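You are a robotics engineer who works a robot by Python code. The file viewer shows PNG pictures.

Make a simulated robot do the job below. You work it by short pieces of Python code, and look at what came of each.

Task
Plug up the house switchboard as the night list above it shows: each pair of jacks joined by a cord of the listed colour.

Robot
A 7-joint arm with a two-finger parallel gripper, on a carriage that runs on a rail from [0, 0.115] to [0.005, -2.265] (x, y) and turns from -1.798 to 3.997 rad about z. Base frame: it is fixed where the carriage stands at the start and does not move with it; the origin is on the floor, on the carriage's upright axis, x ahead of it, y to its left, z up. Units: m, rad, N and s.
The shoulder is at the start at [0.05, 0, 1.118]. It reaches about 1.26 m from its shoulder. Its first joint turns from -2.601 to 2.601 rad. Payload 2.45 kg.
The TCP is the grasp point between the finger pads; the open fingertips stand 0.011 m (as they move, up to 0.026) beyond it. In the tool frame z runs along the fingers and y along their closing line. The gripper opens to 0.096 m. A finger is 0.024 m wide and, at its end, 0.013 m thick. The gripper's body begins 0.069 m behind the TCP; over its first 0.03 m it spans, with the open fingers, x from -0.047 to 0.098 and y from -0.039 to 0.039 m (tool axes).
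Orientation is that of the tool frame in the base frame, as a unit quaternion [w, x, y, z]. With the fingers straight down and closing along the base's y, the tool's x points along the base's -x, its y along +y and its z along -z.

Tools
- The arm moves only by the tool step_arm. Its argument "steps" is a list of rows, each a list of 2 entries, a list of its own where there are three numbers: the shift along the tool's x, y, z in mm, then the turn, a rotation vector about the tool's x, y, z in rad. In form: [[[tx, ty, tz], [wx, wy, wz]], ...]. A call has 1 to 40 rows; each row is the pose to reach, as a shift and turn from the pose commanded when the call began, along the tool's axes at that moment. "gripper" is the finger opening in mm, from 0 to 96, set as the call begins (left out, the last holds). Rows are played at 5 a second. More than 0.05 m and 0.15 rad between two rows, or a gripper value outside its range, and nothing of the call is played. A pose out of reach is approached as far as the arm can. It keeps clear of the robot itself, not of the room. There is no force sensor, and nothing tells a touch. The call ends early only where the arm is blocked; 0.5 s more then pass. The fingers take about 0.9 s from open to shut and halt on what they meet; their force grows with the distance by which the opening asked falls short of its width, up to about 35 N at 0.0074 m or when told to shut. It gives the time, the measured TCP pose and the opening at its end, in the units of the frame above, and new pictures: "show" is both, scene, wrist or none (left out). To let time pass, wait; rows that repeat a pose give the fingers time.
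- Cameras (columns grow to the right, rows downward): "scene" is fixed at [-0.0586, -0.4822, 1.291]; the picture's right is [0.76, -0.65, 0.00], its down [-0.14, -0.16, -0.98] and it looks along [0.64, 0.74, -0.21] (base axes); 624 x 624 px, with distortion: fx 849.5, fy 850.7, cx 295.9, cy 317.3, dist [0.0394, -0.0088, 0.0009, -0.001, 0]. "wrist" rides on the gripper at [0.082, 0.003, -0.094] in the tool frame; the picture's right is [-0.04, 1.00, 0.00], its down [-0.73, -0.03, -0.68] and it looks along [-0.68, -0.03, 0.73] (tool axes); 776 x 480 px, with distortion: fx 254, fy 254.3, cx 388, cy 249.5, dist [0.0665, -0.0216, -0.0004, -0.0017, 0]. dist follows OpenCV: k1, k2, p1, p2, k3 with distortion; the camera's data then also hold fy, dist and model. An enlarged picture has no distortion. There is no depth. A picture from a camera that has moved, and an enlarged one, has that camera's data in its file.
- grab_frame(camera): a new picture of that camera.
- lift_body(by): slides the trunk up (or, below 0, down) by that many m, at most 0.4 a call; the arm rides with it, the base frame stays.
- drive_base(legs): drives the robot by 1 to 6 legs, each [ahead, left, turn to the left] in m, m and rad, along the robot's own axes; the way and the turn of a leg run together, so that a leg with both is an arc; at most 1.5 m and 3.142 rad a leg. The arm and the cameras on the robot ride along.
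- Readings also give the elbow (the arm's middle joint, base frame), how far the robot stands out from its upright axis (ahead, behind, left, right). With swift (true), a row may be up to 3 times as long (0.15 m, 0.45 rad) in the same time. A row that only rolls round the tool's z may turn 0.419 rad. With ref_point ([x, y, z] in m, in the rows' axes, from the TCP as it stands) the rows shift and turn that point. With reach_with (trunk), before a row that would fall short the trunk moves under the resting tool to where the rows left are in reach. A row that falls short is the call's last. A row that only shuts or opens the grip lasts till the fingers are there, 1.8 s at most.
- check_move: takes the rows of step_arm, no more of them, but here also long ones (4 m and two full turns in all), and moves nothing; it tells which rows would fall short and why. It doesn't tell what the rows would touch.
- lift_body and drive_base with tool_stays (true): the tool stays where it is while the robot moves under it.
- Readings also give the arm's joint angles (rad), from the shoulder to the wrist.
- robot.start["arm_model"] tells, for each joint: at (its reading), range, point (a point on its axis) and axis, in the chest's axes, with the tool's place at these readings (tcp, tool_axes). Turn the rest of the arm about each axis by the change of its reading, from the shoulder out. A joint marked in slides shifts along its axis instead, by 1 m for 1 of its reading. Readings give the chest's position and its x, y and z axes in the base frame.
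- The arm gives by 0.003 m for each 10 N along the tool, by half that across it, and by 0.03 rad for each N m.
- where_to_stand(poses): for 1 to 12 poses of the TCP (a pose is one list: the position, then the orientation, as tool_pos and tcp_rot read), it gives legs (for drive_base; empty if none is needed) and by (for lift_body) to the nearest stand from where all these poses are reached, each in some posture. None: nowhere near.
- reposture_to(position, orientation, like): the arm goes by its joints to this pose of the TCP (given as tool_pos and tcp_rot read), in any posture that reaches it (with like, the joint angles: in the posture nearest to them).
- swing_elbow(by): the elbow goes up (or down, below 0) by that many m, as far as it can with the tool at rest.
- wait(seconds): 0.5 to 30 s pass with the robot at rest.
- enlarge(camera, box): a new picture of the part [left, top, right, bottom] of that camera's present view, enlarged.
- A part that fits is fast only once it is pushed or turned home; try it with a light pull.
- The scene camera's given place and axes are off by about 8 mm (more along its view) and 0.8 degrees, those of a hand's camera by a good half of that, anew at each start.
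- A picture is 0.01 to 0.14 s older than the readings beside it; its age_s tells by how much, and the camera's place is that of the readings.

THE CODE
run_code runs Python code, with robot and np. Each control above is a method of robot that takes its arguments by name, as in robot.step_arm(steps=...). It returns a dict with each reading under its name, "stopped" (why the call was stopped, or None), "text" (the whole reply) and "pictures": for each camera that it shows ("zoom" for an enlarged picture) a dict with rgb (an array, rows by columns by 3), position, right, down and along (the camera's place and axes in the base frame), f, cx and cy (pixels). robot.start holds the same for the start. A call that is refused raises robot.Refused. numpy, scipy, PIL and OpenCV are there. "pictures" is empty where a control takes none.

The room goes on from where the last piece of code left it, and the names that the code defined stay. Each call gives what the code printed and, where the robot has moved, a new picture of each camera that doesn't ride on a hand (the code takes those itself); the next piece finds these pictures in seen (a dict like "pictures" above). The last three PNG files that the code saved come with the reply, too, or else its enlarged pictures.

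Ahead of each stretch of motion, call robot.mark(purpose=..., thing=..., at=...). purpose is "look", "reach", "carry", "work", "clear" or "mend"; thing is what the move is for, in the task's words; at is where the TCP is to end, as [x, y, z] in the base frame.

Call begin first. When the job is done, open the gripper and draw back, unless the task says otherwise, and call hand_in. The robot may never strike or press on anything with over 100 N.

Request:
begin()

```text
The code runs in /workdir/runs/start0.
time: 0.0
tool_pos: [0.4061, 0.547, 1.215]
tcp_rot: [0.002, -0.001, 1.0, 0.004]
gripper_width: 0.0958
joint angles: [-0.993, 2.019, 0.133, 0.133, 0.0, -2.011, 0.993]
elbow: [0.3536, 0.473, 1.3901]
trunk travel left (down, up): [-0.623, 0.087]
robot x, y, heading: [0.0026, -0.0015, 0.003]
stands out: [0.457, 0.218, 0.617, 2.475]
chest position: [-0.0009, 0.0004, 1.1177]
chest axes: [[1.0, 0.0, 0.0], [0.0, 1.0, 0.0], [0.0, 0.0, 1.0]]
at 0 s; pictures: scene
```

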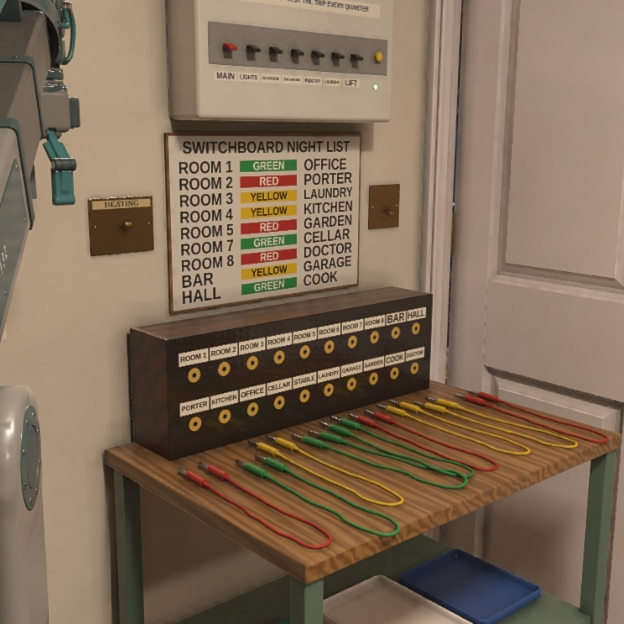

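```python
from PIL import Image
import cv2
print({k:v for k,v in robot.start.items() if k not in('pictures',)})
def save(p,name): Image.fromarray(p['rgb']).save(name)
r=robot.enlarge(camera='scene',box=[155,120,375,320]); save(r['pictures']['zoom'],'a.png')
r=robot.enlarge(camera='scene',box=[160,280,440,470]); save(r['pictures']['zoom'],'b.png')
r=robot.grab_frame(camera='wrist'); save(r['pictures']['wrist'],'c.png')
print({k:v for k,v in r['pictures']['wrist'].items() if k!='rgb'})
print({k:v for k,v in r.items() if k!='pictures'})
```

```text
{'stopped': None, 'text': 'time: 0.0\ntool_pos: [0.4061, 0.547, 1.215]\ntcp_rot: [0.002, -0.001, 1.0, 0.004]\ngripper_width: 0.0958\njoint angles: [-0.993, 2.019, 0.133, 0.133, 0.0, -2.011, 0.993]\nelbow: [0.3536, 0.473, 1.3901]\ntrunk travel left (down, up): [-0.623, 0.087]\nrobot x, y, heading: [0.0026, -0.0015, 0.003]\nstands out: [0.457, 0.218, 0.617, 2.475]\nchest position: [-0.0009, 0.0004, 1.1177]\nchest axes: [[1.0, 0.0, 0.0], [0.0, 1.0, 0.0], [0.0, 0.0, 1.0]]', 'time': 0.0, 'tool_pos': [0.4061, 0.547, 1.215], 'tcp_rot': [0.002, -0.001, 1.0, 0.004], 'gripper_width': 0.0958, 'joint angles': [-0.993, 2.019, 0.133, 0.133, 0.0, -2.011, 0.993], 'elbow': [0.3536, 0.473, 1.3901], 'trunk travel left (down, up)': [-0.623, 0.087], 'robot x, y, heading': [0.0026, -0.0015, 0.003], 'stands out': [0.457, 0.218, 0.617, 2.475], 'chest position': [-0.0009, 0.0004, 1.1177], 'chest axes': [[1.0, 0.0, 0.0], [0.0, 1.0, 0.0], [0.0, 0.0, 1.0]], 'arm_model': {'at': [-0.99362, 2.01952, 0.13177, 0.13177, 0.00035, -2.00992, 0.99379], 'range': [[-2.56563, 2.56563], [0.66323, 2.40855], [0.0, 0.29671], [0.0, 0.29671], [-2.86234, 2.86234], [-2.00713, 2.00713], [-3.00197, 3.00197]], 'point': [[0.05, 0.0, -0.13], [0.05, 0.0, 0.0], [0.282, 0.3562, 0.2047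], [0.3566, 0.4709, 0.2705], [0.3566, 0.4709, 0.2705], [0.4058, 0.5464, 0.3139], [0.4061, 0.5469, 0.2489]], 'axis': [[0.0, 0.0, -1.0], [0.838, -0.5457, 0.0], [0.4917, 0.755, 0.4338], [0.4917, 0.755, 0.4338], [0.4917, 0.755, 0.4338], [0.8381, -0.5456, -0.0003], [0.0049, 0.0081, -1.0]], 'slides': [False, False, True, True, False, False, False], 'tcp': [0.4068, 0.5481, 0.0973], 'tool_axes': [[-1.0, 0.0001, -0.0049], [0.0, 1.0, 0.0081], [0.0049, 0.0081, -1.0]]}}
{'position': array([0.3239, 0.5502, 1.309 ]), 'right': array([0.0408, 0.9992, 0.0085]), 'down': array([ 0.732 , -0.0356,  0.6804]), 'along': array([ 0.6802, -0.0215, -0.7328]), 'f': 254.0, 'cx': 388.0, 'cy': 249.5, 'fy': 254.3, 'dist': array([ 0.0665, -0.0216, -0.0004, -0.0017,  0.    ]), 'model': 'radial', 'age_s': 0.138}
{'stopped': None, 'text': 'taken', 'taken': ''}
at 0 s; pictures: a.png, b.png, c.png
```

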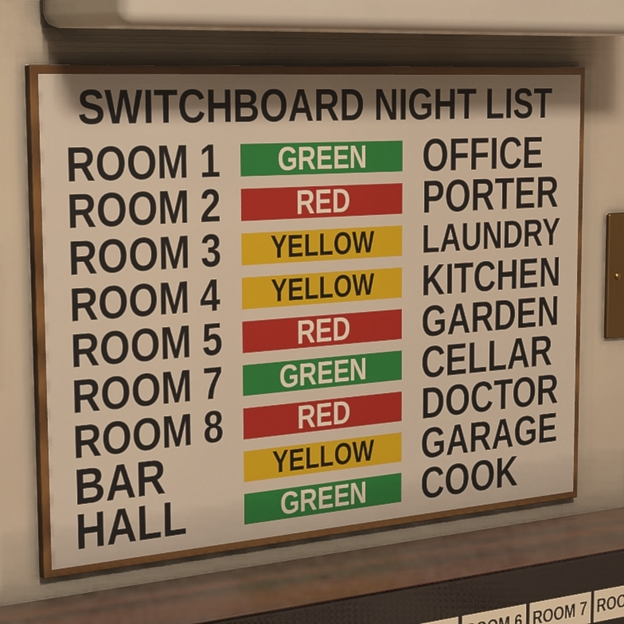

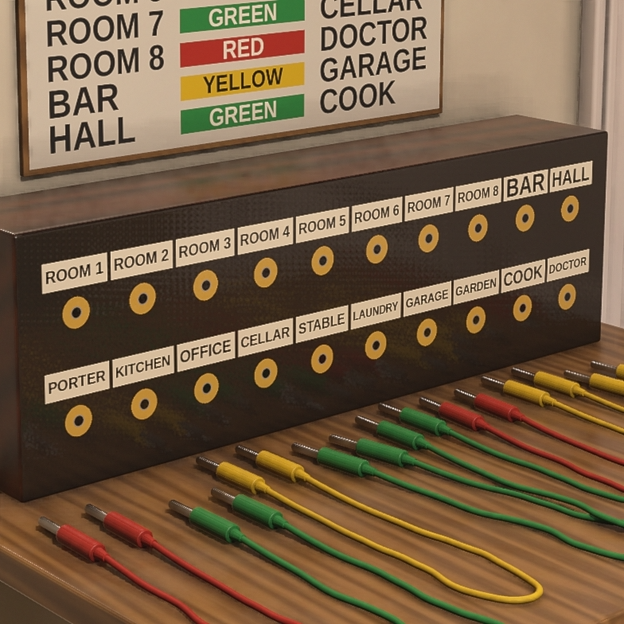

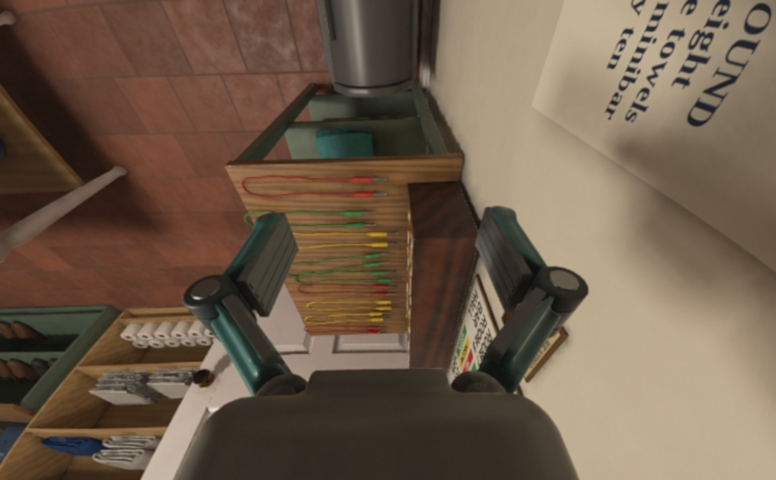

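```python
r=robot.enlarge(camera='scene',box=[160,400,420,600]); save(r['pictures']['zoom'],'a.png')
print({k:v for k,v in r['pictures']['zoom'].items() if k!='rgb'}, r['pictures']['zoom']['rgb'].shape)
r=robot.enlarge(camera='scene',box=[360,350,624,520]); save(r['pictures']['zoom'],'b.png')
r=robot.enlarge(camera='wrist',box=[220,140,480,360]); save(r['pictures']['zoom'],'c.png')
print({k:v for k,v in r['pictures']['zoom'].items() if k!='rgb'}, r['pictures']['zoom']['rgb'].shape)
print({k:v for k,v in robot.start['pictures']['scene'].items() if k!='rgb'})
```

```text
{'position': array([-0.0586, -0.4822,  1.291 ]), 'right': array([ 0.7558, -0.6548,  0.    ]), 'down': array([-0.1377, -0.159 , -0.9776]), 'along': array([ 0.6401,  0.7389, -0.2104]), 'f': 2041.6, 'cx': 325.9, 'cy': -124.7, 'age_s': 0.138} (624, 624, 3)
{'position': array([0.3239, 0.5502, 1.309 ]), 'right': array([0.0408, 0.9992, 0.0085]), 'down': array([ 0.732 , -0.0356,  0.6804]), 'along': array([ 0.6802, -0.0215, -0.7328]), 'f': 563.2, 'cx': 467.8, 'cy': 239.1, 'age_s': 0.138} (481, 776, 3)
{'position': array([-0.0586, -0.4822,  1.291 ]), 'right': array([ 0.7558, -0.6548,  0.    ]), 'down': array([-0.1377, -0.159 , -0.9776]), 'along': array([ 0.6401,  0.7389, -0.2104]), 'f': 849.5, 'cx': 295.9, 'cy': 317.3, 'fy': 850.7, 'dist': array([ 0.0394, -0.0088,  0.0009, -0.001 ,  0.    ]), 'model': 'radial', 'age_s': 0.138}
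at 0 s; pictures: a.png, b.png, c.png
```

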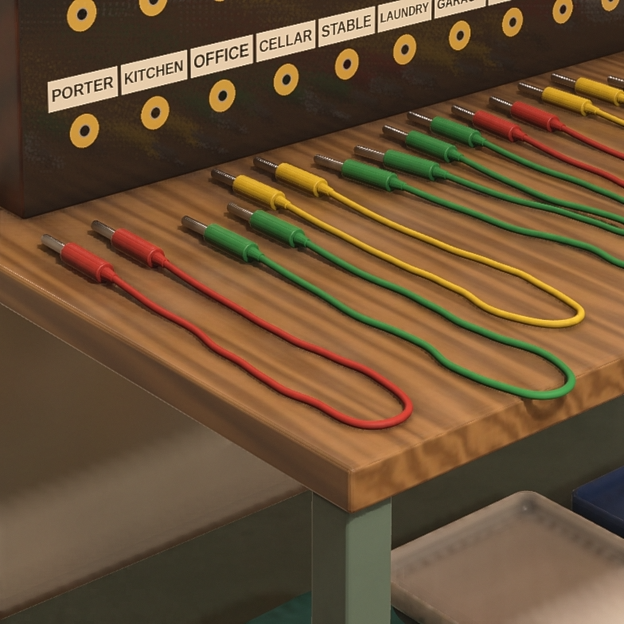

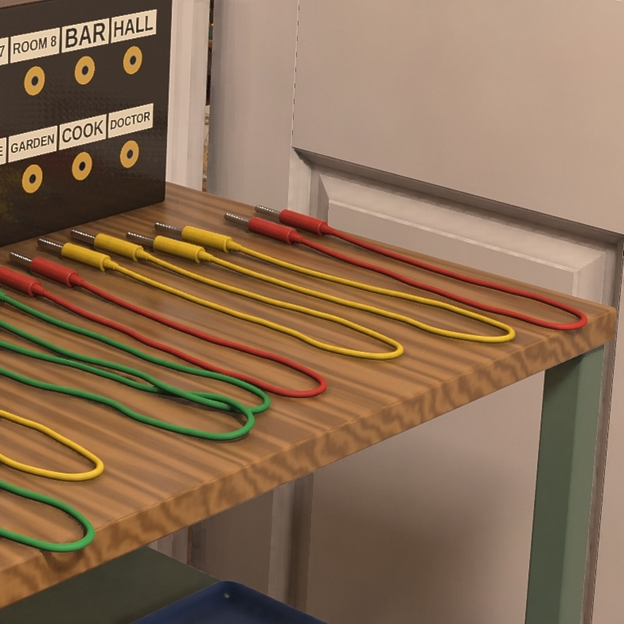

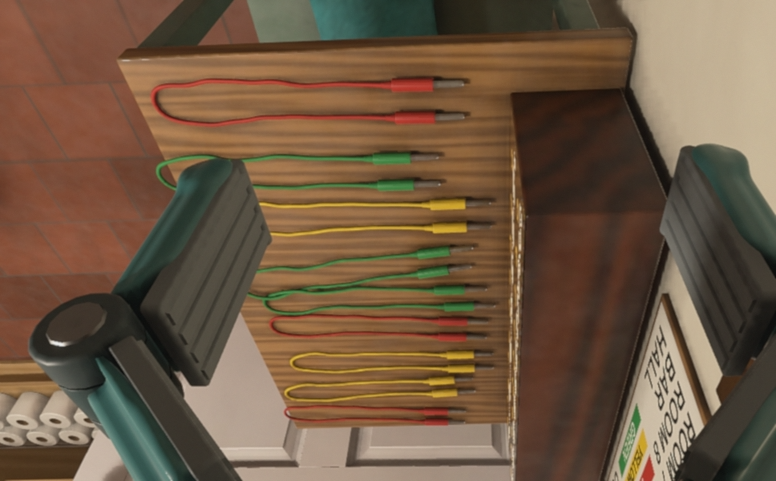

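```python
from scipy.spatial.transform import Rotation as Rot
np.set_printoptions(precision=4,suppress=True,linewidth=150)
def ray(p,u,v):
    if 'dist' in p and p.get('dist') is not None:
        K=np.array([[p['f'],0,p['cx']],[0,p.get('fy',p['f']),p['cy']],[0,0,1]])
        x,y=cv2.undistortPointsIter(np.array([[[u,v]]],float),K,np.array(p['dist']),None,None,(3,50,1e-9))[0,0]
    else:
        x=(u-p['cx'])/p['f']; y=(v-p['cy'])/p.get('fy',p['f'])
    d=x*np.array(p['right'])+y*np.array(p['down'])+np.array(p['along'])
    return np.array(p['position'],float),d/np.linalg.norm(d)
def proj(p,X):
    X=np.atleast_2d(X)-p['position']
    c=np.stack([X@p['right'],X@p['down'],X@p['along']],1)
    x=c[:,0]/c[:,2];y=c[:,1]/c[:,2]
    if p.get('dist') is not None:
        k1,k2,p1,p2,k3=p['dist'];r2=x*x+y*y;g=1+k1*r2+k2*r2**2+k3*r2**3
        x,y=x*g+2*p1*x*y+p2*(r2+2*x*x),y*g+p1*(r2+2*y*y)+2*p2*x*y
    return np.stack([p['f']*x+p['cx'],p.get('fy',p['f'])*y+p['cy']],1)
def tri(rays):
    A=np.zeros((3,3));b=np.zeros(3)
    for o,d in rays:
        M=np.eye(3)-np.outer(d,d);A+=M;b+=M@o
    X=np.linalg.solve(A,b)
    return X,[np.linalg.norm(np.cross(X-o,d)) for o,d in rays]
def hit(r,ax,val):
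    o,d=r;return o+d*(val-o[ax])/d[ax]
def zoom(cam,box,name=None):
    p=robot.enlarge(camera=cam,box=[int(b) for b in box])['pictures']['zoom']
    if name: save(p,name)
    return p
S0=robot.start['pictures']['scene']
ZA=zoom('scene',[160,400,420,600]);ZB=zoom('scene',[360,350,624,520]);ZW=zoom('wrist',[220,140,480,360])
W0=robot.grab_frame(camera='wrist')['pictures']['wrist']
for n,(a,b) in dict(corner=((352,471),(119,60)),pin0=((43,240),(465,83)),pin1=((93,225),(465,115)),pin2=((183,221),(440,156)),pin4=((213,174),(491,203)),boardBL=((23,217),(511,94))).items():
    print(n,tri([ray(ZA,*a),ray(ZW,*b)]))
print(tri([ray(ZB,616,309),ray(ZW,297,426)]))
print(tri([ray(ZB,225,215),ray(ZW,463,412)]))
print('boardTL',tri([ray(S0,166,341),ray(ZW,527,212)]))
zoom('scene',[170,340,274,444],'a.png');zoom('scene',[165,430,269,534],'b.png');zoom('wrist',[320,160,450,240],'c.png')
```

```text
corner (array([0.5546, 0.2077, 0.7907]), [np.float64(0.0014325122068774225), np.float64(0.0014325122068774424)])
pin0 (array([0.5906, 0.5402, 0.799 ]), [np.float64(0.0024552797217186244), np.float64(0.0024552797217184505)])
pin1 (array([0.6266, 0.5385, 0.7996]), [np.float64(0.0030323609768194686), np.float64(0.0030323609768196807)])
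pin2 (array([0.6764, 0.5091, 0.7982]), [np.float64(0.0026523764970931667), np.float64(0.0026523764970930353)])
pin4 (array([0.7441, 0.5641, 0.7983]), [np.float64(0.0019138749842439878), np.float64(0.001913874984244238)])
boardBL (array([0.6054, 0.5859, 0.7969]), [np.float64(0.002139155089756611), np.float64(0.00213915508975666)])
(array([1.2669, 0.2019, 0.7857]), [np.float64(0.003823698380143856), np.float64(0.0038236983801435503)])
(array([1.2073, 0.51  , 0.7987]), [np.float64(0.0012549668434059373), np.float64(0.0012549668434059982)])
boardTL (array([0.6041, 0.5854, 0.985 ]), [np.float64(0.004016722951041012), np.float64(0.004016722951041165)])
at 0 s; pictures: a.png, b.png, c.png
```

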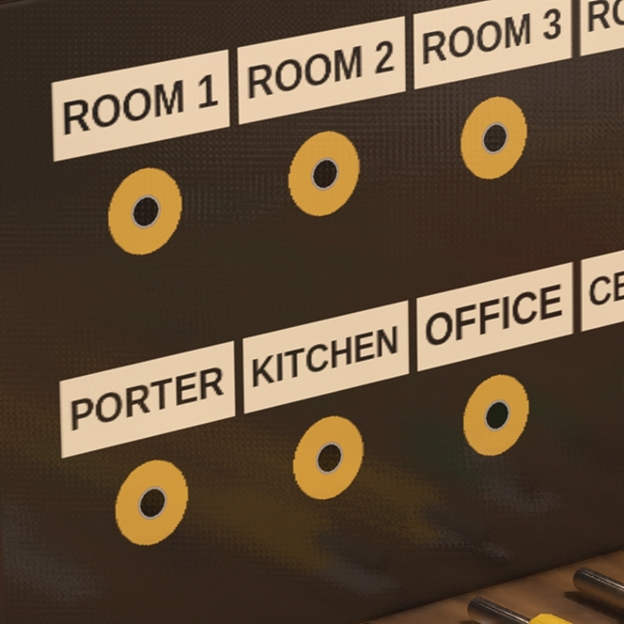

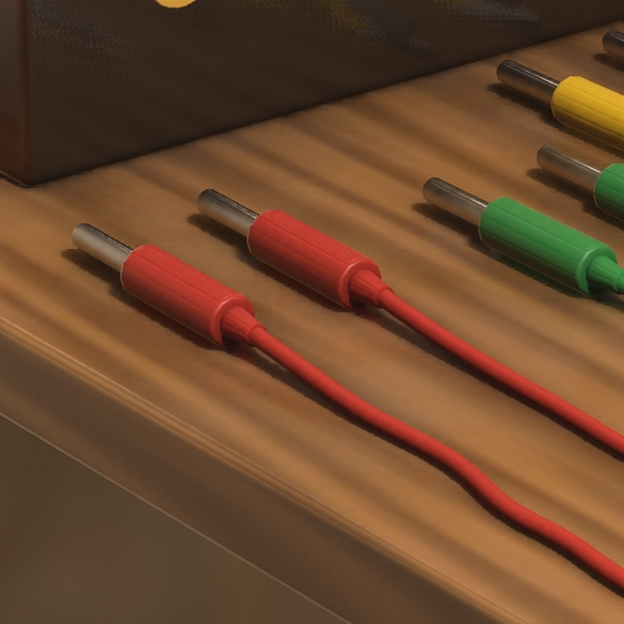

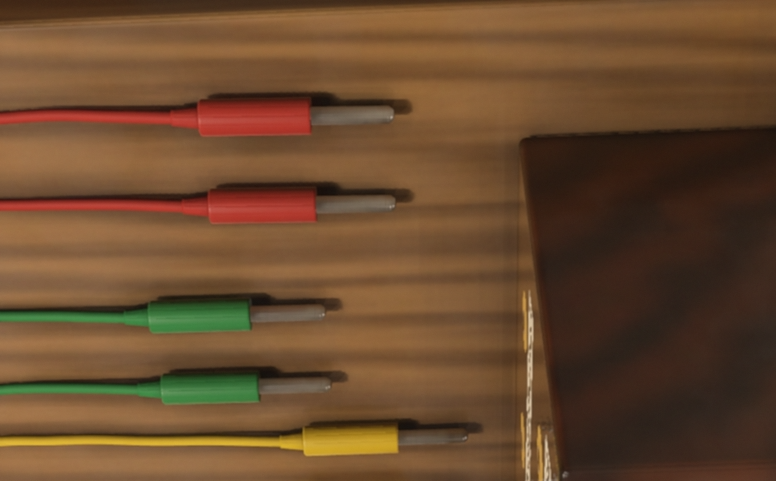

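```python
from scipy import ndimage as ndi
def rings(p,minA=300):
    rgb=p['rgb'];hsv=cv2.cvtColor(rgb,cv2.COLOR_RGB2HSV)
    m=(hsv[...,0]>=12)&(hsv[...,0]<=28)&(hsv[...,1]>130)&(hsv[...,2]>120)
    lab,n=ndi.label(m);out=[]
    for i,sl in enumerate(ndi.find_objects(lab),1):
        mm=lab==i
        if mm.sum()<minA: continue
        f=ndi.binary_fill_holes(mm);h=f&~mm
        if h.sum()<0.04*f.sum() or h.sum()>0.4*f.sum(): continue
        if sl[0].start==0 or sl[1].start==0 or sl[0].stop==m.shape[0] or sl[1].stop==m.shape[1]: continue
        cy,cx=ndi.center_of_mass(f);hy,hx=ndi.center_of_mass(h)
        out.append((cx,cy,hx,hy,f.sum(),h.sum(),sl[0].stop-sl[0].start))
    return out
SJ=[]
for box in ([170,345,274,449],[260,325,364,429],[335,300,439,404]):
    p=zoom('scene',box)
    for c in rings(p):
        r=ray(p,c[0],c[1]);X=hit(r,1,0.586)
        SJ.append((X,r));print(np.round(c,1),X, c[6]/p['f']*((X-p['position'])@p['along']))
```

```text
[ 493.3  107.4  494.6  107.7 4241.   660.    83. ] [0.7718 0.586  0.9237] 0.022742572468887303
[ 323.5  143.2  324.6  143.5 4648.   704.    85. ] [0.7144 0.586  0.9241] 0.02267679552079095
[ 144.5  180.9  145.4  181.4 4954.   772.    87. ] [0.657  0.586  0.9244] 0.022583161827578028
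[ 495.4  384.8  496.7  385.1 4073.   634.    81. ] [0.7715 0.586  0.8442] 0.022456726650431972
[ 327.8  427.4  328.9  427.6 4477.   676.    84. ] [0.7141 0.586  0.8446] 0.0226822590436121
[ 151.1  472.1  152.   472.6 4769.   737.    85. ] [0.6567 0.586  0.845 ] 0.022339129905877934
[ 552.8  100.9  553.9  101.  3139.   505.    75. ] [1.0023 0.586  0.9223] 0.02274170950730342
[ 414.   130.   414.8  130.3 3424.   538.    77. ] [0.9447 0.586  0.9227] 0.022790224231382994
[ 268.2  160.7  269.   161.  3615.   568.    79. ] [0.8871 0.586  0.9231] 0.02280969850898104
[ 114.8  192.9  115.8  193.3 3918.   613.    81. ] [0.8294 0.586  0.9234] 0.02279971367731324
[ 548.4  353.5  549.6  353.6 3037.   472.    74. ] [1.0019 0.586  0.8427] 0.02267870247761824
[ 411.   388.3  411.9  388.6 3305.   505.    76. ] [0.9443 0.586  0.8431] 0.02274076966206868
[ 266.9  424.9  267.4  425.2 3491.   542.    77. ] [0.8868 0.586  0.8435] 0.02248228789325689
[ 115.2  463.3  116.1  463.7 3757.   581.    79. ] [0.8291 0.586  0.8439] 0.02249304253608764
[ 484.3  170.2  485.   170.5 2569.   413.    71. ] [1.1759 0.586  0.9212] 0.023061231470333638
[ 363.   195.8  364.   196.1 2795.   443.    72. ] [1.1181 0.586  0.9216] 0.022862240609774008
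[ 236.3  222.4  237.1  222.8 2942.   473.    74. ] [1.0603 0.586  0.9219] 0.022960051050277513
[ 103.2  250.4  104.3  250.8 3158.   504.    76. ] [1.0024 0.586  0.9223] 0.023027238584548894
[ 476.3  407.5  477.4  407.8 2496.   402.    70. ] [1.1756 0.586  0.8414] 0.02296359112840384
[ 356.3  437.9  356.9  438.2 2697.   416.    71. ] [1.1178 0.586  0.8418] 0.02277548321028473
[ 230.6  469.9  231.4  470.2 2844.   439.    73. ] [1.06   0.586  0.8422] 0.022886515890131277
[  98.8  503.3   99.9  503.5 3051.   471.    74. ] [1.002  0.586  0.8426] 0.02266124310418061
at 0 s; pictures: 015_zoom.png, 016_zoom.png, 017_zoom.png
```

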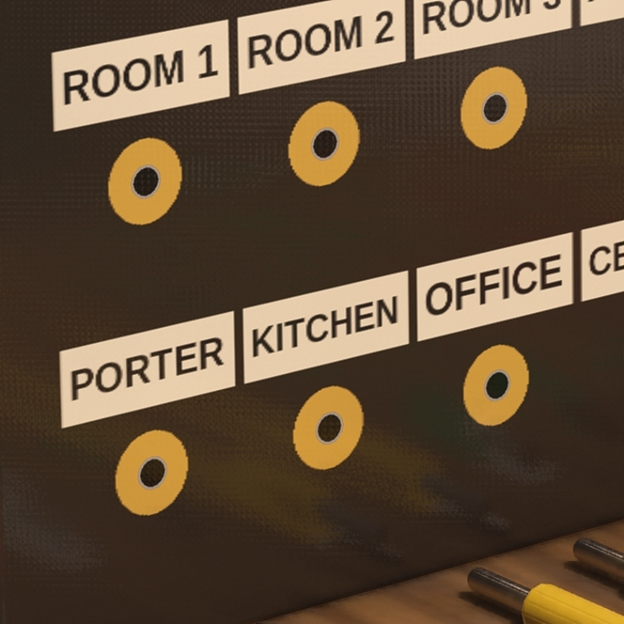

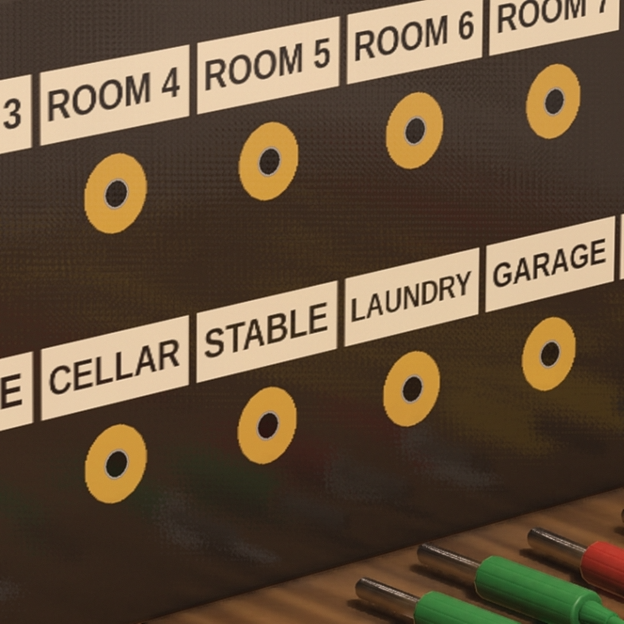

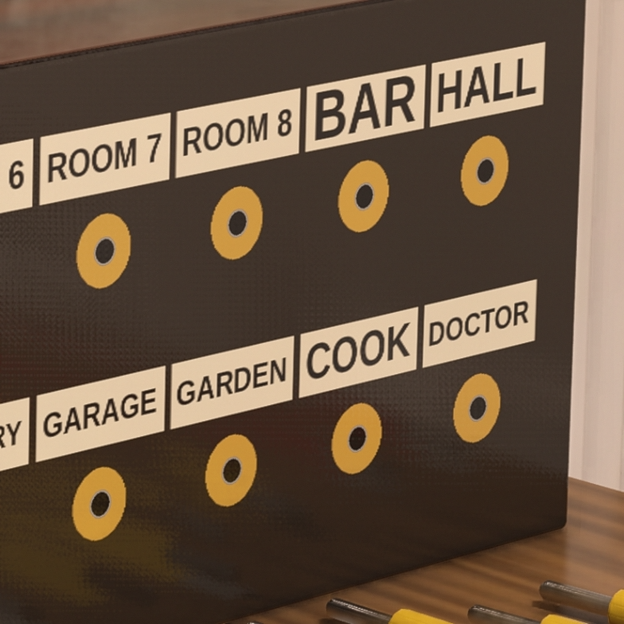

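```python
ZW1=zoom('wrist',[320,160,450,240]);ZW2=zoom('wrist',[320,222,450,302],'a.png');ZW3=zoom('wrist',[320,270,450,350],'b.png')
def colmask(rgb,c):
    hsv=cv2.cvtColor(rgb,cv2.COLOR_RGB2HSV).astype(int);H,S,V=hsv[...,0],hsv[...,1],hsv[...,2]
    if c=='R': return ((H<=6)|(H>=172))&(S>140)&(V>70)
    if c=='G': return (H>=45)&(H<=85)&(S>80)&(V>40)
    if c=='Y': return (H>=19)&(H<=32)&(S>165)&(V>110)
vis=[]
for p in (ZW1,ZW2,ZW3):
    for c in 'RGY':
        m=colmask(p['rgb'],c)
        m=ndi.binary_opening(m,np.ones((15,15)))
        lab,n=ndi.label(m)
        for i,sl in enumerate(ndi.find_objects(lab),1):
            cy,cx=ndi.center_of_mass(lab==i)
            a=hit(ray(p,sl[1].start,cy),2,0.798);b=hit(ray(p,sl[1].stop,cy),2,0.798)
            print(c,(sl[1].start,sl[1].stop,sl[0].start,sl[0].stop),a,b,round(b[1]-a[1],4))
    print()
```

```text
R (171, 311, 100, 136) [0.5868 0.4584 0.798 ] [0.5891 0.5094 0.798 ] 0.051
R (183, 316, 190, 223) [0.6236 0.4576 0.798 ] [0.6259 0.5082 0.798 ] 0.0506
G (131, 250, 302, 332) [0.6729 0.4296 0.798 ] [0.6752 0.4775 0.798 ] 0.0479
G (148, 258, 375, 403) [0.7094 0.4308 0.798 ] [0.7116 0.4769 0.798 ] 0.0461
Y (305, 398, 428, 455) [0.7411 0.4941 0.798 ] [0.743  0.5344 0.798 ] 0.0402

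R (326, 404, 378, 400) [0.9573 0.4868 0.798 ] [0.9594 0.5281 0.798 ] 0.0413
R (326, 401, 421, 441) [0.9935 0.484  0.798 ] [0.9957 0.5249 0.798 ] 0.0409
G (145, 258, 5, 34) [0.7092 0.4296 0.798 ] [0.7115 0.4769 0.798 ] 0.0473
G (264, 354, 186, 218) [0.8179 0.4683 0.798 ] [0.82   0.5104 0.798 ] 0.042
G (267, 351, 239, 270) [0.8533 0.4661 0.798 ] [0.8554 0.5067 0.798 ] 0.0406
G (313, 396, 292, 316) [0.8898 0.4854 0.798 ] [0.8919 0.5268 0.798 ] 0.0414
G (340, 421, 337, 360) [0.9246 0.4965 0.798 ] [0.9267 0.5382 0.798 ] 0.0417
Y (305, 398, 59, 86) [0.7408 0.4942 0.798 ] [0.7427 0.5344 0.798 ] 0.0402
Y (312, 401, 123, 148) [0.7775 0.4942 0.798 ] [0.7794 0.5341 0.798 ] 0.0399

R (326, 403, 94, 115) [0.9571 0.4868 0.798 ] [0.9592 0.5275 0.798 ] 0.0407
R (326, 401, 137, 157) [0.9934 0.484  0.798 ] [0.9956 0.5249 0.798 ] 0.0409
R (287, 351, 339, 357) [1.2003 0.4433 0.798 ] [1.2025 0.4841 0.798 ] 0.0408
R (289, 350, 369, 385) [1.2368 0.4412 0.798 ] [1.239  0.4811 0.798 ] 0.0399
G (313, 395, 7, 31) [0.8895 0.4854 0.798 ] [0.8916 0.5264 0.798 ] 0.0409
G (341, 421, 53, 76) [0.9245 0.497  0.798 ] [0.9266 0.5382 0.798 ] 0.0412
Y (348, 420, 186, 206) [1.0389 0.4931 0.798 ] [1.041  0.5338 0.798 ] 0.0407
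Y (352, 422, 224, 243) [1.0756 0.4929 0.798 ] [1.0778 0.5337 0.798 ] 0.0407
Y (307, 368, 256, 276) [1.1078 0.464  0.798 ] [1.1098 0.5003 0.798 ] 0.0364
Y (314, 374, 290, 307) [1.1438 0.4652 0.798 ] [1.1458 0.5019 0.798 ] 0.0367
at 0 s; pictures: a.png, b.png
```

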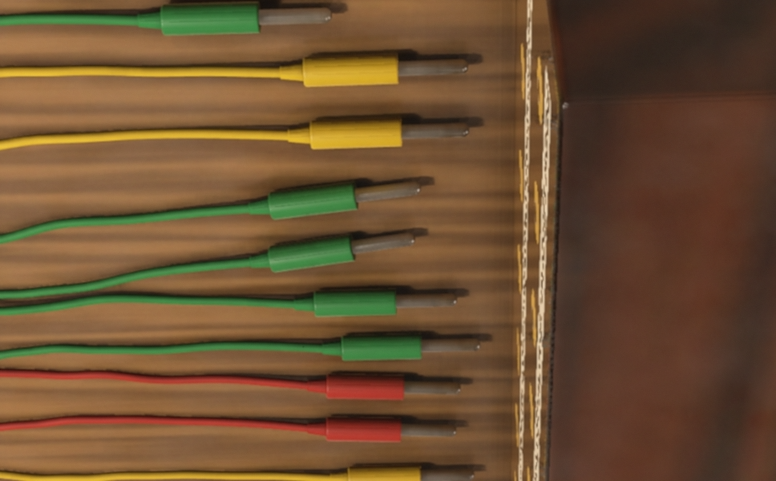

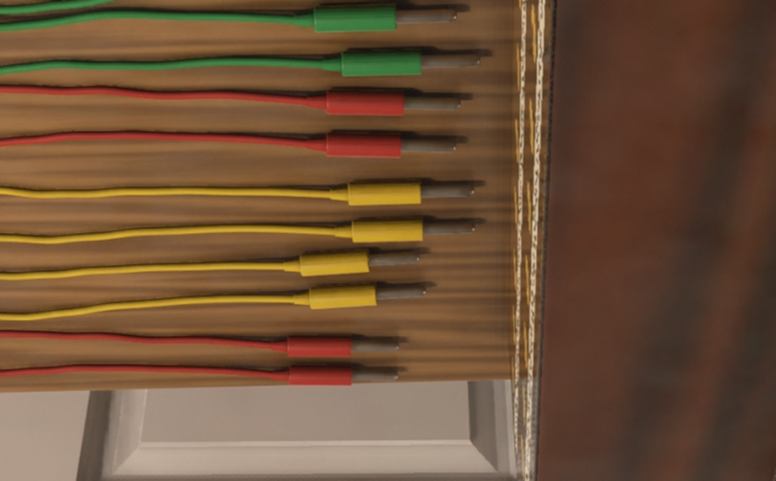

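```python
def q2R(q): return Rot.from_quat([q[1],q[2],q[3],q[0]]).as_matrix()
def R2q(R):
    q=Rot.from_matrix(R).as_quat();return [float(q[3]),float(q[0]),float(q[1]),float(q[2])]
def RB(th,psi=0,phi=0):
    # tool tilted th from vertical toward the plug axis, rolled phi about the plug axis (wrist to -x), heading psi from +y toward +x
    s,c=np.sin(np.radians(th)),np.cos(np.radians(th))
    R=np.array([[0,c,s],[1,0,0],[0,s,-c]]).T
    return Rot.from_euler('z',-psi,degrees=True).as_matrix()@Rot.from_euler('y',-phi,degrees=True).as_matrix()@R
print(RB(50,0,20), np.linalg.det(RB(50)))
GT=np.array([-0.007,0,0.021])
def need(G,R,sh=np.array([0.05,0.115,0.97])):
    tcp=np.array(G)-R@GT; w=tcp-0.2166*R[:,2]
    return np.linalg.norm(w-sh),tcp
for n,G,R in [('p12',(1.04,.51,.798),RB(50)),('p13',(1.077,.51,.798),RB(50)),('p14',(1.109,.478,.798),RB(50,0,8)),('p15',(1.145,.478,.798),RB(55,8,8)),('p16',(1.201,.458,.798),RB(60,25,8)),('p17',(1.238,.456,.798),RB(60,42,8)),('B9',(1.176,.561,.843),RB(60,0,58)),('T9',(1.176,.561,.923),RB(50,0,47)),('B8',(1.118,.561,.843),RB(50,0,22))]:
    L,tcp=need(G,R)
    try: w=robot.where_to_stand(poses=[list(map(float,tcp))+R2q(R)]); w={k:v for k,v in w.items() if k not in('pictures',)}
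    except Exception as e: w=e
    print(n,round(L,4),tcp,w)
```

```text
[[-0.262   0.9397  0.2198]
 [ 0.6428  0.      0.766 ]
 [ 0.7198  0.342  -0.604 ]] 1.0
p12 1.0137 [1.04   0.4984 0.8169] {'stopped': None, 'text': 'legs: None\nby: None', 'legs': None, 'by': None}
p13 1.0499 [1.077  0.4984 0.8169] {'stopped': None, 'text': 'legs: None\nby: None', 'legs': None, 'by': None}
p14 1.0536 [1.1064 0.4664 0.8167] {'stopped': None, 'text': 'legs: None\nby: None', 'legs': None, 'by': None}
p15 1.0642 [1.1407 0.4653 0.8156] {'stopped': None, 'text': 'legs: None\nby: None', 'legs': None, 'by': None}
p16 1.0641 [1.1927 0.4457 0.8144] {'stopped': None, 'text': 'legs: None\nby: None', 'legs': None, 'by': None}
p17 1.0603 [1.2265 0.4466 0.8144] {'stopped': None, 'text': 'legs: None\nby: None', 'legs': None, 'by': None}
B9 1.0506 [1.162  0.5463 0.8518] {'stopped': None, 'text': 'legs: None\nby: None', 'legs': None, 'by': None}
T9 1.0472 [1.1622 0.5494 0.9359] {'stopped': None, 'text': 'legs: None\nby: None', 'legs': None, 'by': None}
B8 1.0441 [1.1109 0.5494 0.8605] {'stopped': None, 'text': 'legs: None\nby: None', 'legs': None, 'by': None}
at 0 s; pictures: scene
```

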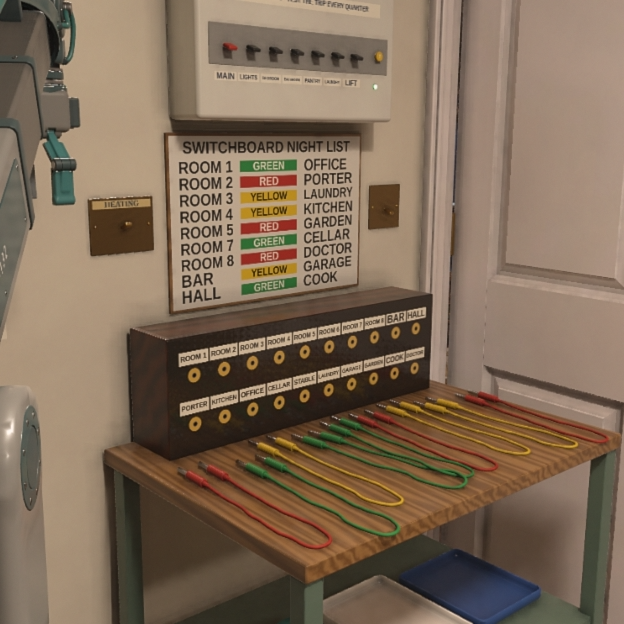

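```python
P0=np.array(robot.start['tool_pos']);R0=q2R(robot.start['tcp_rot'])
def row(p,R,p0,R0): return [list(map(float,R0.T@(np.array(p)-p0)*1000)),list(map(float,Rot.from_matrix(R0.T@R).as_rotvec()))]
for x in (0.6,0.8,0.9,0.95,1.0,1.04):
    L,tcp=need((x,.51,.798),RB(50))
    w=robot.where_to_stand(poses=[list(map(float,tcp))+R2q(RB(50))])
    c=robot.check_move(steps=[row([0.6,0.35,1.1],RB(30),P0,R0),row(tcp,RB(50),P0,R0)])
    print(x,round(L,3),w['text'].replace('\n',' '),'|',c['text'])
```

```text
0.6 0.592 legs: [] by: 0.0 | every row is in reach
0.8 0.781 legs: [] by: 0.0 | every row is in reach
0.9 0.877 legs: [[-0.0002, 0.1122, 0.0]] by: -0.1 | every row is in reach
0.95 0.926 legs: [[-0.0002, 0.1122, 0.0]] by: -0.1 | every row is in reach
1.0 0.975 legs: [[-0.0002, 0.1122, 0.0]] by: -0.1 | every row is in reach
1.04 1.014 legs: None by: None | would fall short: row 2 (row 2: joint 3, 4 at its end (1 is at the shoulder); short by 0.004 m and 0.0 rad; the last pose is in reach with the trunk moved by -0.1 m; with reach_with the robot looks for a place from which the rows are in reach)
at 0 s; pictures: scene
```

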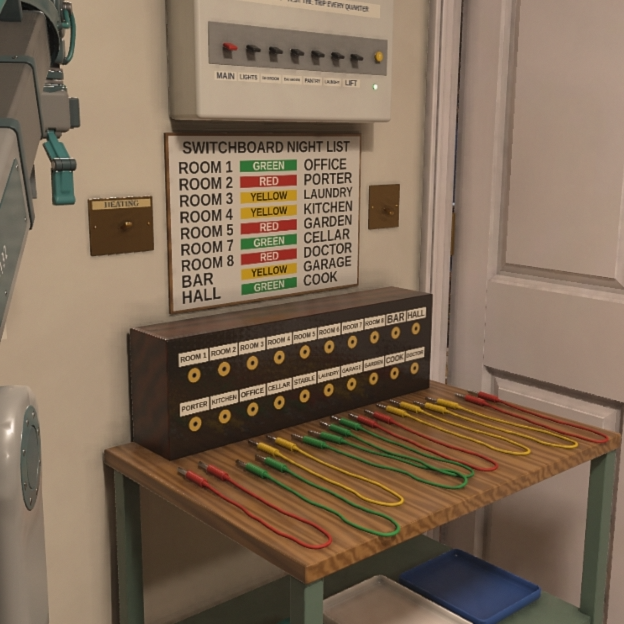

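```python
from scipy.spatial.transform import Slerp
ST={'p':P0.copy(),'R':R0.copy(),'w':0.0958,'r':robot.start}
LOG=[]
def upd(r):
    ST['p']=np.array(r['tool_pos']);ST['R']=q2R(r['tcp_rot']);ST['w']=r['gripper_width'];ST['r']=r
    print('t',r['time'],'tcp',ST['p'],'w',ST['w'],'J',np.round(r['joint angles'],2),'chest',r['chest position'],'stopped',r['stopped'])
    return r
def plan(wps,v=0.2,wv=0.6,blend=0.03,vend=None,p0=None,R0=None):
    # smooth path through waypoints [(p,R),...]; corners rounded by 'blend'; eased start and stop
    p0=ST['p'] if p0 is None else p0;R0=ST['R'] if R0 is None else R0
    P=[p0]+[np.array(w[0],float) for w in wps];Rs=[R0]+[w[1] for w in wps]
    d=[max(np.linalg.norm(P[i+1]-P[i]),Rot.from_matrix(Rs[i].T@Rs[i+1]).magnitude()*v/wv,1e-5) for i in range(len(wps))]
    s=np.r_[0,np.cumsum(d)];L=s[-1]
    sl=Slerp(s,Rot.from_matrix(np.array(Rs)));P=np.array(P)
    def at(u):
        b=min(blend,u,L-u);us=np.clip(u+np.linspace(-b,b,11),0,L)
        return np.array([np.interp(us,s,P[:,k]).mean() for k in range(3)]),sl(us).mean().as_matrix()
    g=np.linspace(0,L,400);a=0.35
    vv=np.minimum(v,np.minimum(np.sqrt(2*a*g)+0.01,np.sqrt(2*(vend or a)*(L-g))+0.01))
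    t=np.r_[0,np.cumsum(np.diff(g)/((vv[1:]+vv[:-1])/2))]
    n=max(1,int(np.ceil(t[-1]/0.2)))
    return [at(u) for u in np.interp(np.arange(1,n+1)/n*t[-1],t,g)]
def go(wps,grip=None,hold=0,dry=False,**k):
    ps=plan(wps,**k);rows=[row(p,R,ST['p'],ST['R']) for p,R in ps];rows+=[rows[-1]]*hold
    c=robot.check_move(steps=rows)['text']
    if dry or 'every row is in reach' not in c:
        print(len(rows),c);return None
    kw={} if grip is None else {'gripper':grip}
    r=upd(robot.step_arm(steps=rows,**kw))
    print('  err mm',(ST['p']-ps[-1][0])*1000,'rot',Rot.from_matrix(ST['R']@ps[-1][1].T).as_rotvec(),'rows',len(rows))
    return r
def snap(tag,boxes=()):
    w=robot.grab_frame(camera='wrist')['pictures']['wrist']
    e=dict(tag=tag,p=ST['p'].copy(),R=ST['R'].copy(),w=ST['w'],full=w,z=[zoom('wrist',b) for b in boxes]);LOG.append(e);return e
LOG.append(dict(tag='start',p=P0.copy(),R=R0.copy(),w=0.0958,full=W0,z=[ZW1,ZW2,ZW3,ZW]))
SZ=[zoom('scene',b) for b in ([165,430,269,534],[225,410,329,514],[300,385,404,489],[375,370,479,474],[430,360,534,464])]
robot.mark(purpose='reach',thing='red cord plug',at=[0.625,0.47,0.818])
go([([0.63,0.30,1.06],RB(50))],grip=28,v=0.2,wv=0.65)
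e=snap('A');save(e['full'],'a.png')
```

```text
t 3.9 tcp [0.6294 0.2992 1.0611] w 0.0283 J [-0.23  1.71  0.07  0.07  0.85 -1.49  1.83] chest [-0.0009, 0.0004, 1.1177] stopped None
  err mm [-0.6 -0.8  1.1] rot [ 0.0021  0.0031 -0.0032] rows 16
at 4 s; pictures: scene, a.png
```

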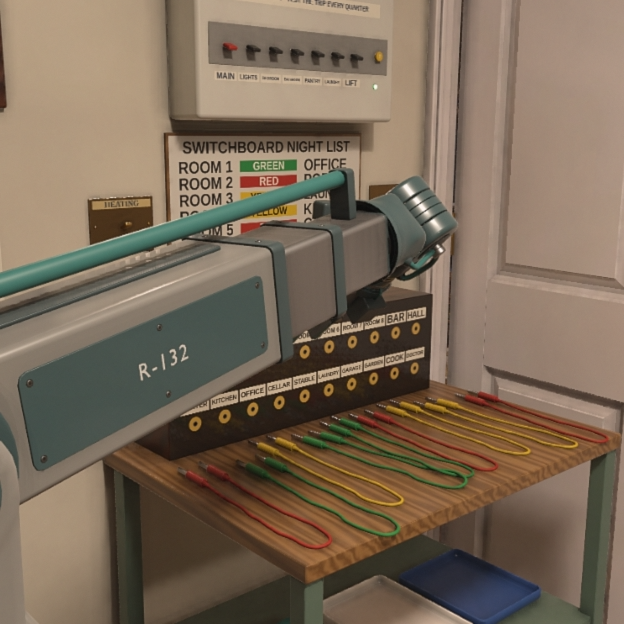

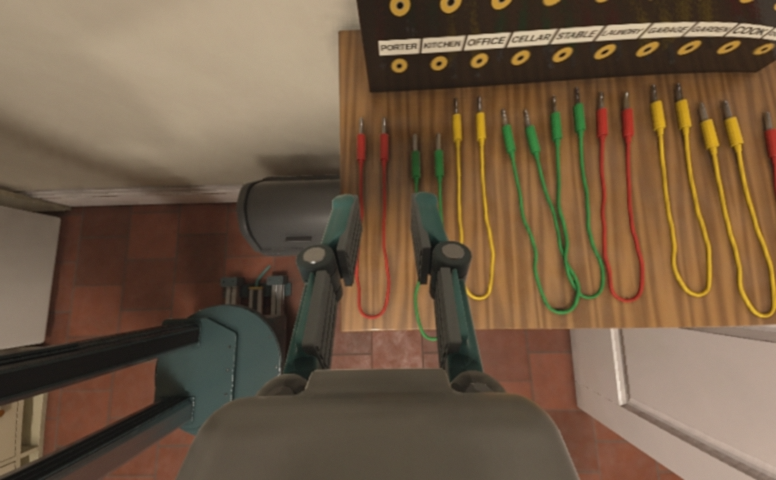

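```python
e['z']=[zoom('wrist',b) for b in ([350,0,610,160],[516,0,776,160],[340,90,500,190],[290,170,490,294])]
save(e['z'][3],'a.png')
robot.mark(purpose='reach',thing='red cord plug',at=[0.63,0.415,1.06])
r=upd(robot.drive_base(legs=[[0,0.115,0]]));print(r['text'])
e=snap('B',([350,20,610,180],[516,20,776,180],[340,150,500,250]));save(e['full'],'b.png');save(e['z'][0],'c.png')
```

```text
t 5.3 tcp [0.6304 0.4116 1.0603] w 0.0283 J [-0.23  1.71  0.07  0.07  0.85 -1.49  1.83] chest [0.0004, 0.1132, 1.1182] stopped None
time: 5.3
tool_pos: [0.6304, 0.4116, 1.0603]
tcp_rot: [-0.3, 0.642, 0.64, 0.298]
gripper_width: 0.0283
joint angles: [-0.227, 1.707, 0.07, 0.07, 0.846, -1.487, 1.826]
elbow: [0.5317, 0.2215, 1.1849]
trunk travel left (down, up): [-0.623, 0.087]
robot x, y, heading: [-0.0017, 0.1122, -0.002]
stands out: [0.675, 0.218, 0.332, 2.587]
chest position: [0.0004, 0.1132, 1.1182]
chest axes: [[1.0, -0.0009, 0.0], [0.0009, 1.0, -0.0005], [0.0, 0.0005, 1.0]]
at 5 s; pictures: scene, a.png, b.png, c.png
```

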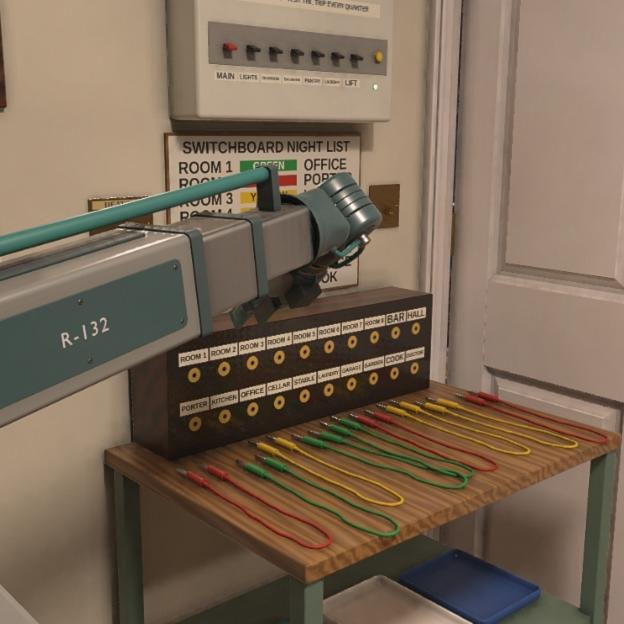

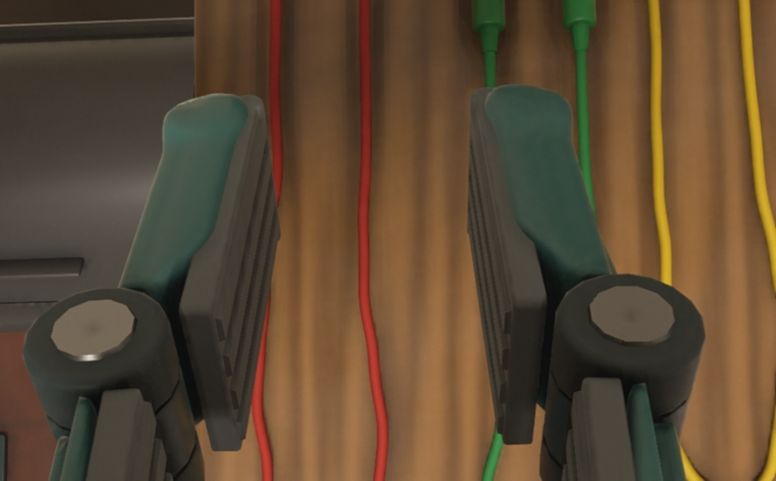

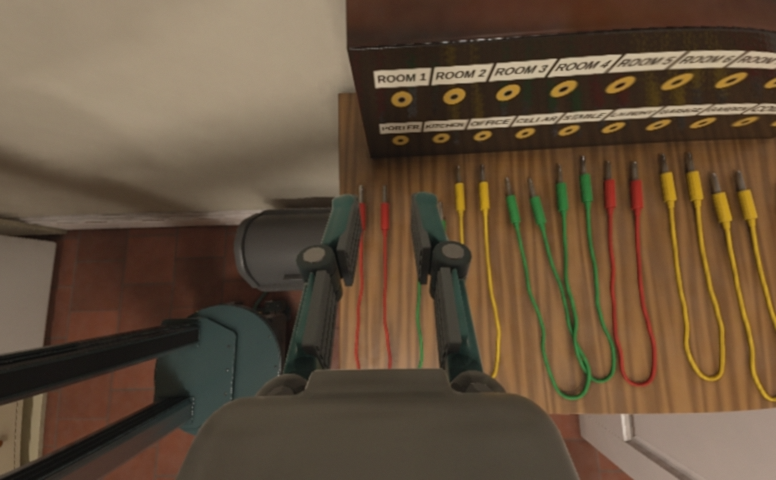

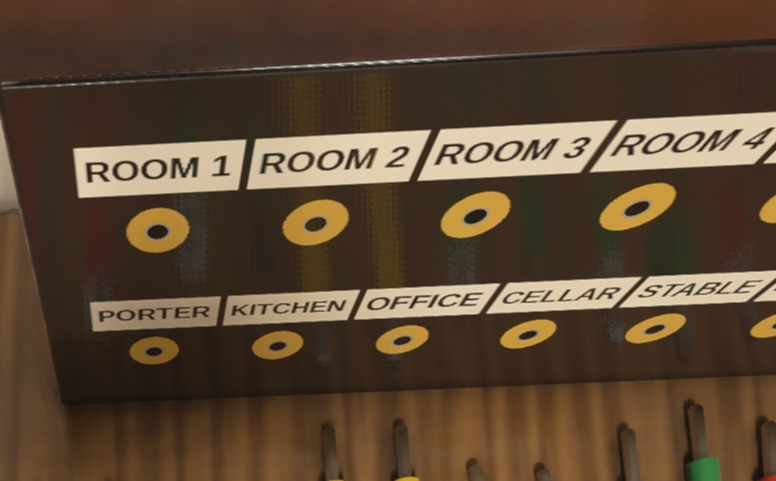

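```python
def tcpfor(G,R,gt=None): return np.array(G,float)-R@(GT if gt is None else gt)
robot.mark(purpose='reach',thing='red cord plug',at=[0.625,0.47,0.818])
go([(tcpfor([0.625,0.478,0.858],RB(50)),RB(50))],v=0.2)
e=snap('C',([300,0,560,160],[516,0,776,160],[310,110,470,270]));save(e['full'],'a.png');save(e['z'][0],'b.png');save(e['z'][2],'c.png')
```

```text
t 7.1 tcp [0.624  0.4676 0.8791] w 0.0279 J [-0.32  1.41  0.08  0.08  0.89 -1.22  1.65] chest [0.0004, 0.1129, 1.1182] stopped None
  err mm [-1.      1.1874  2.2391] rot [ 0.0034  0.0018 -0.0038] rows 7
at 7 s; pictures: scene, a.png, b.png, c.png
```

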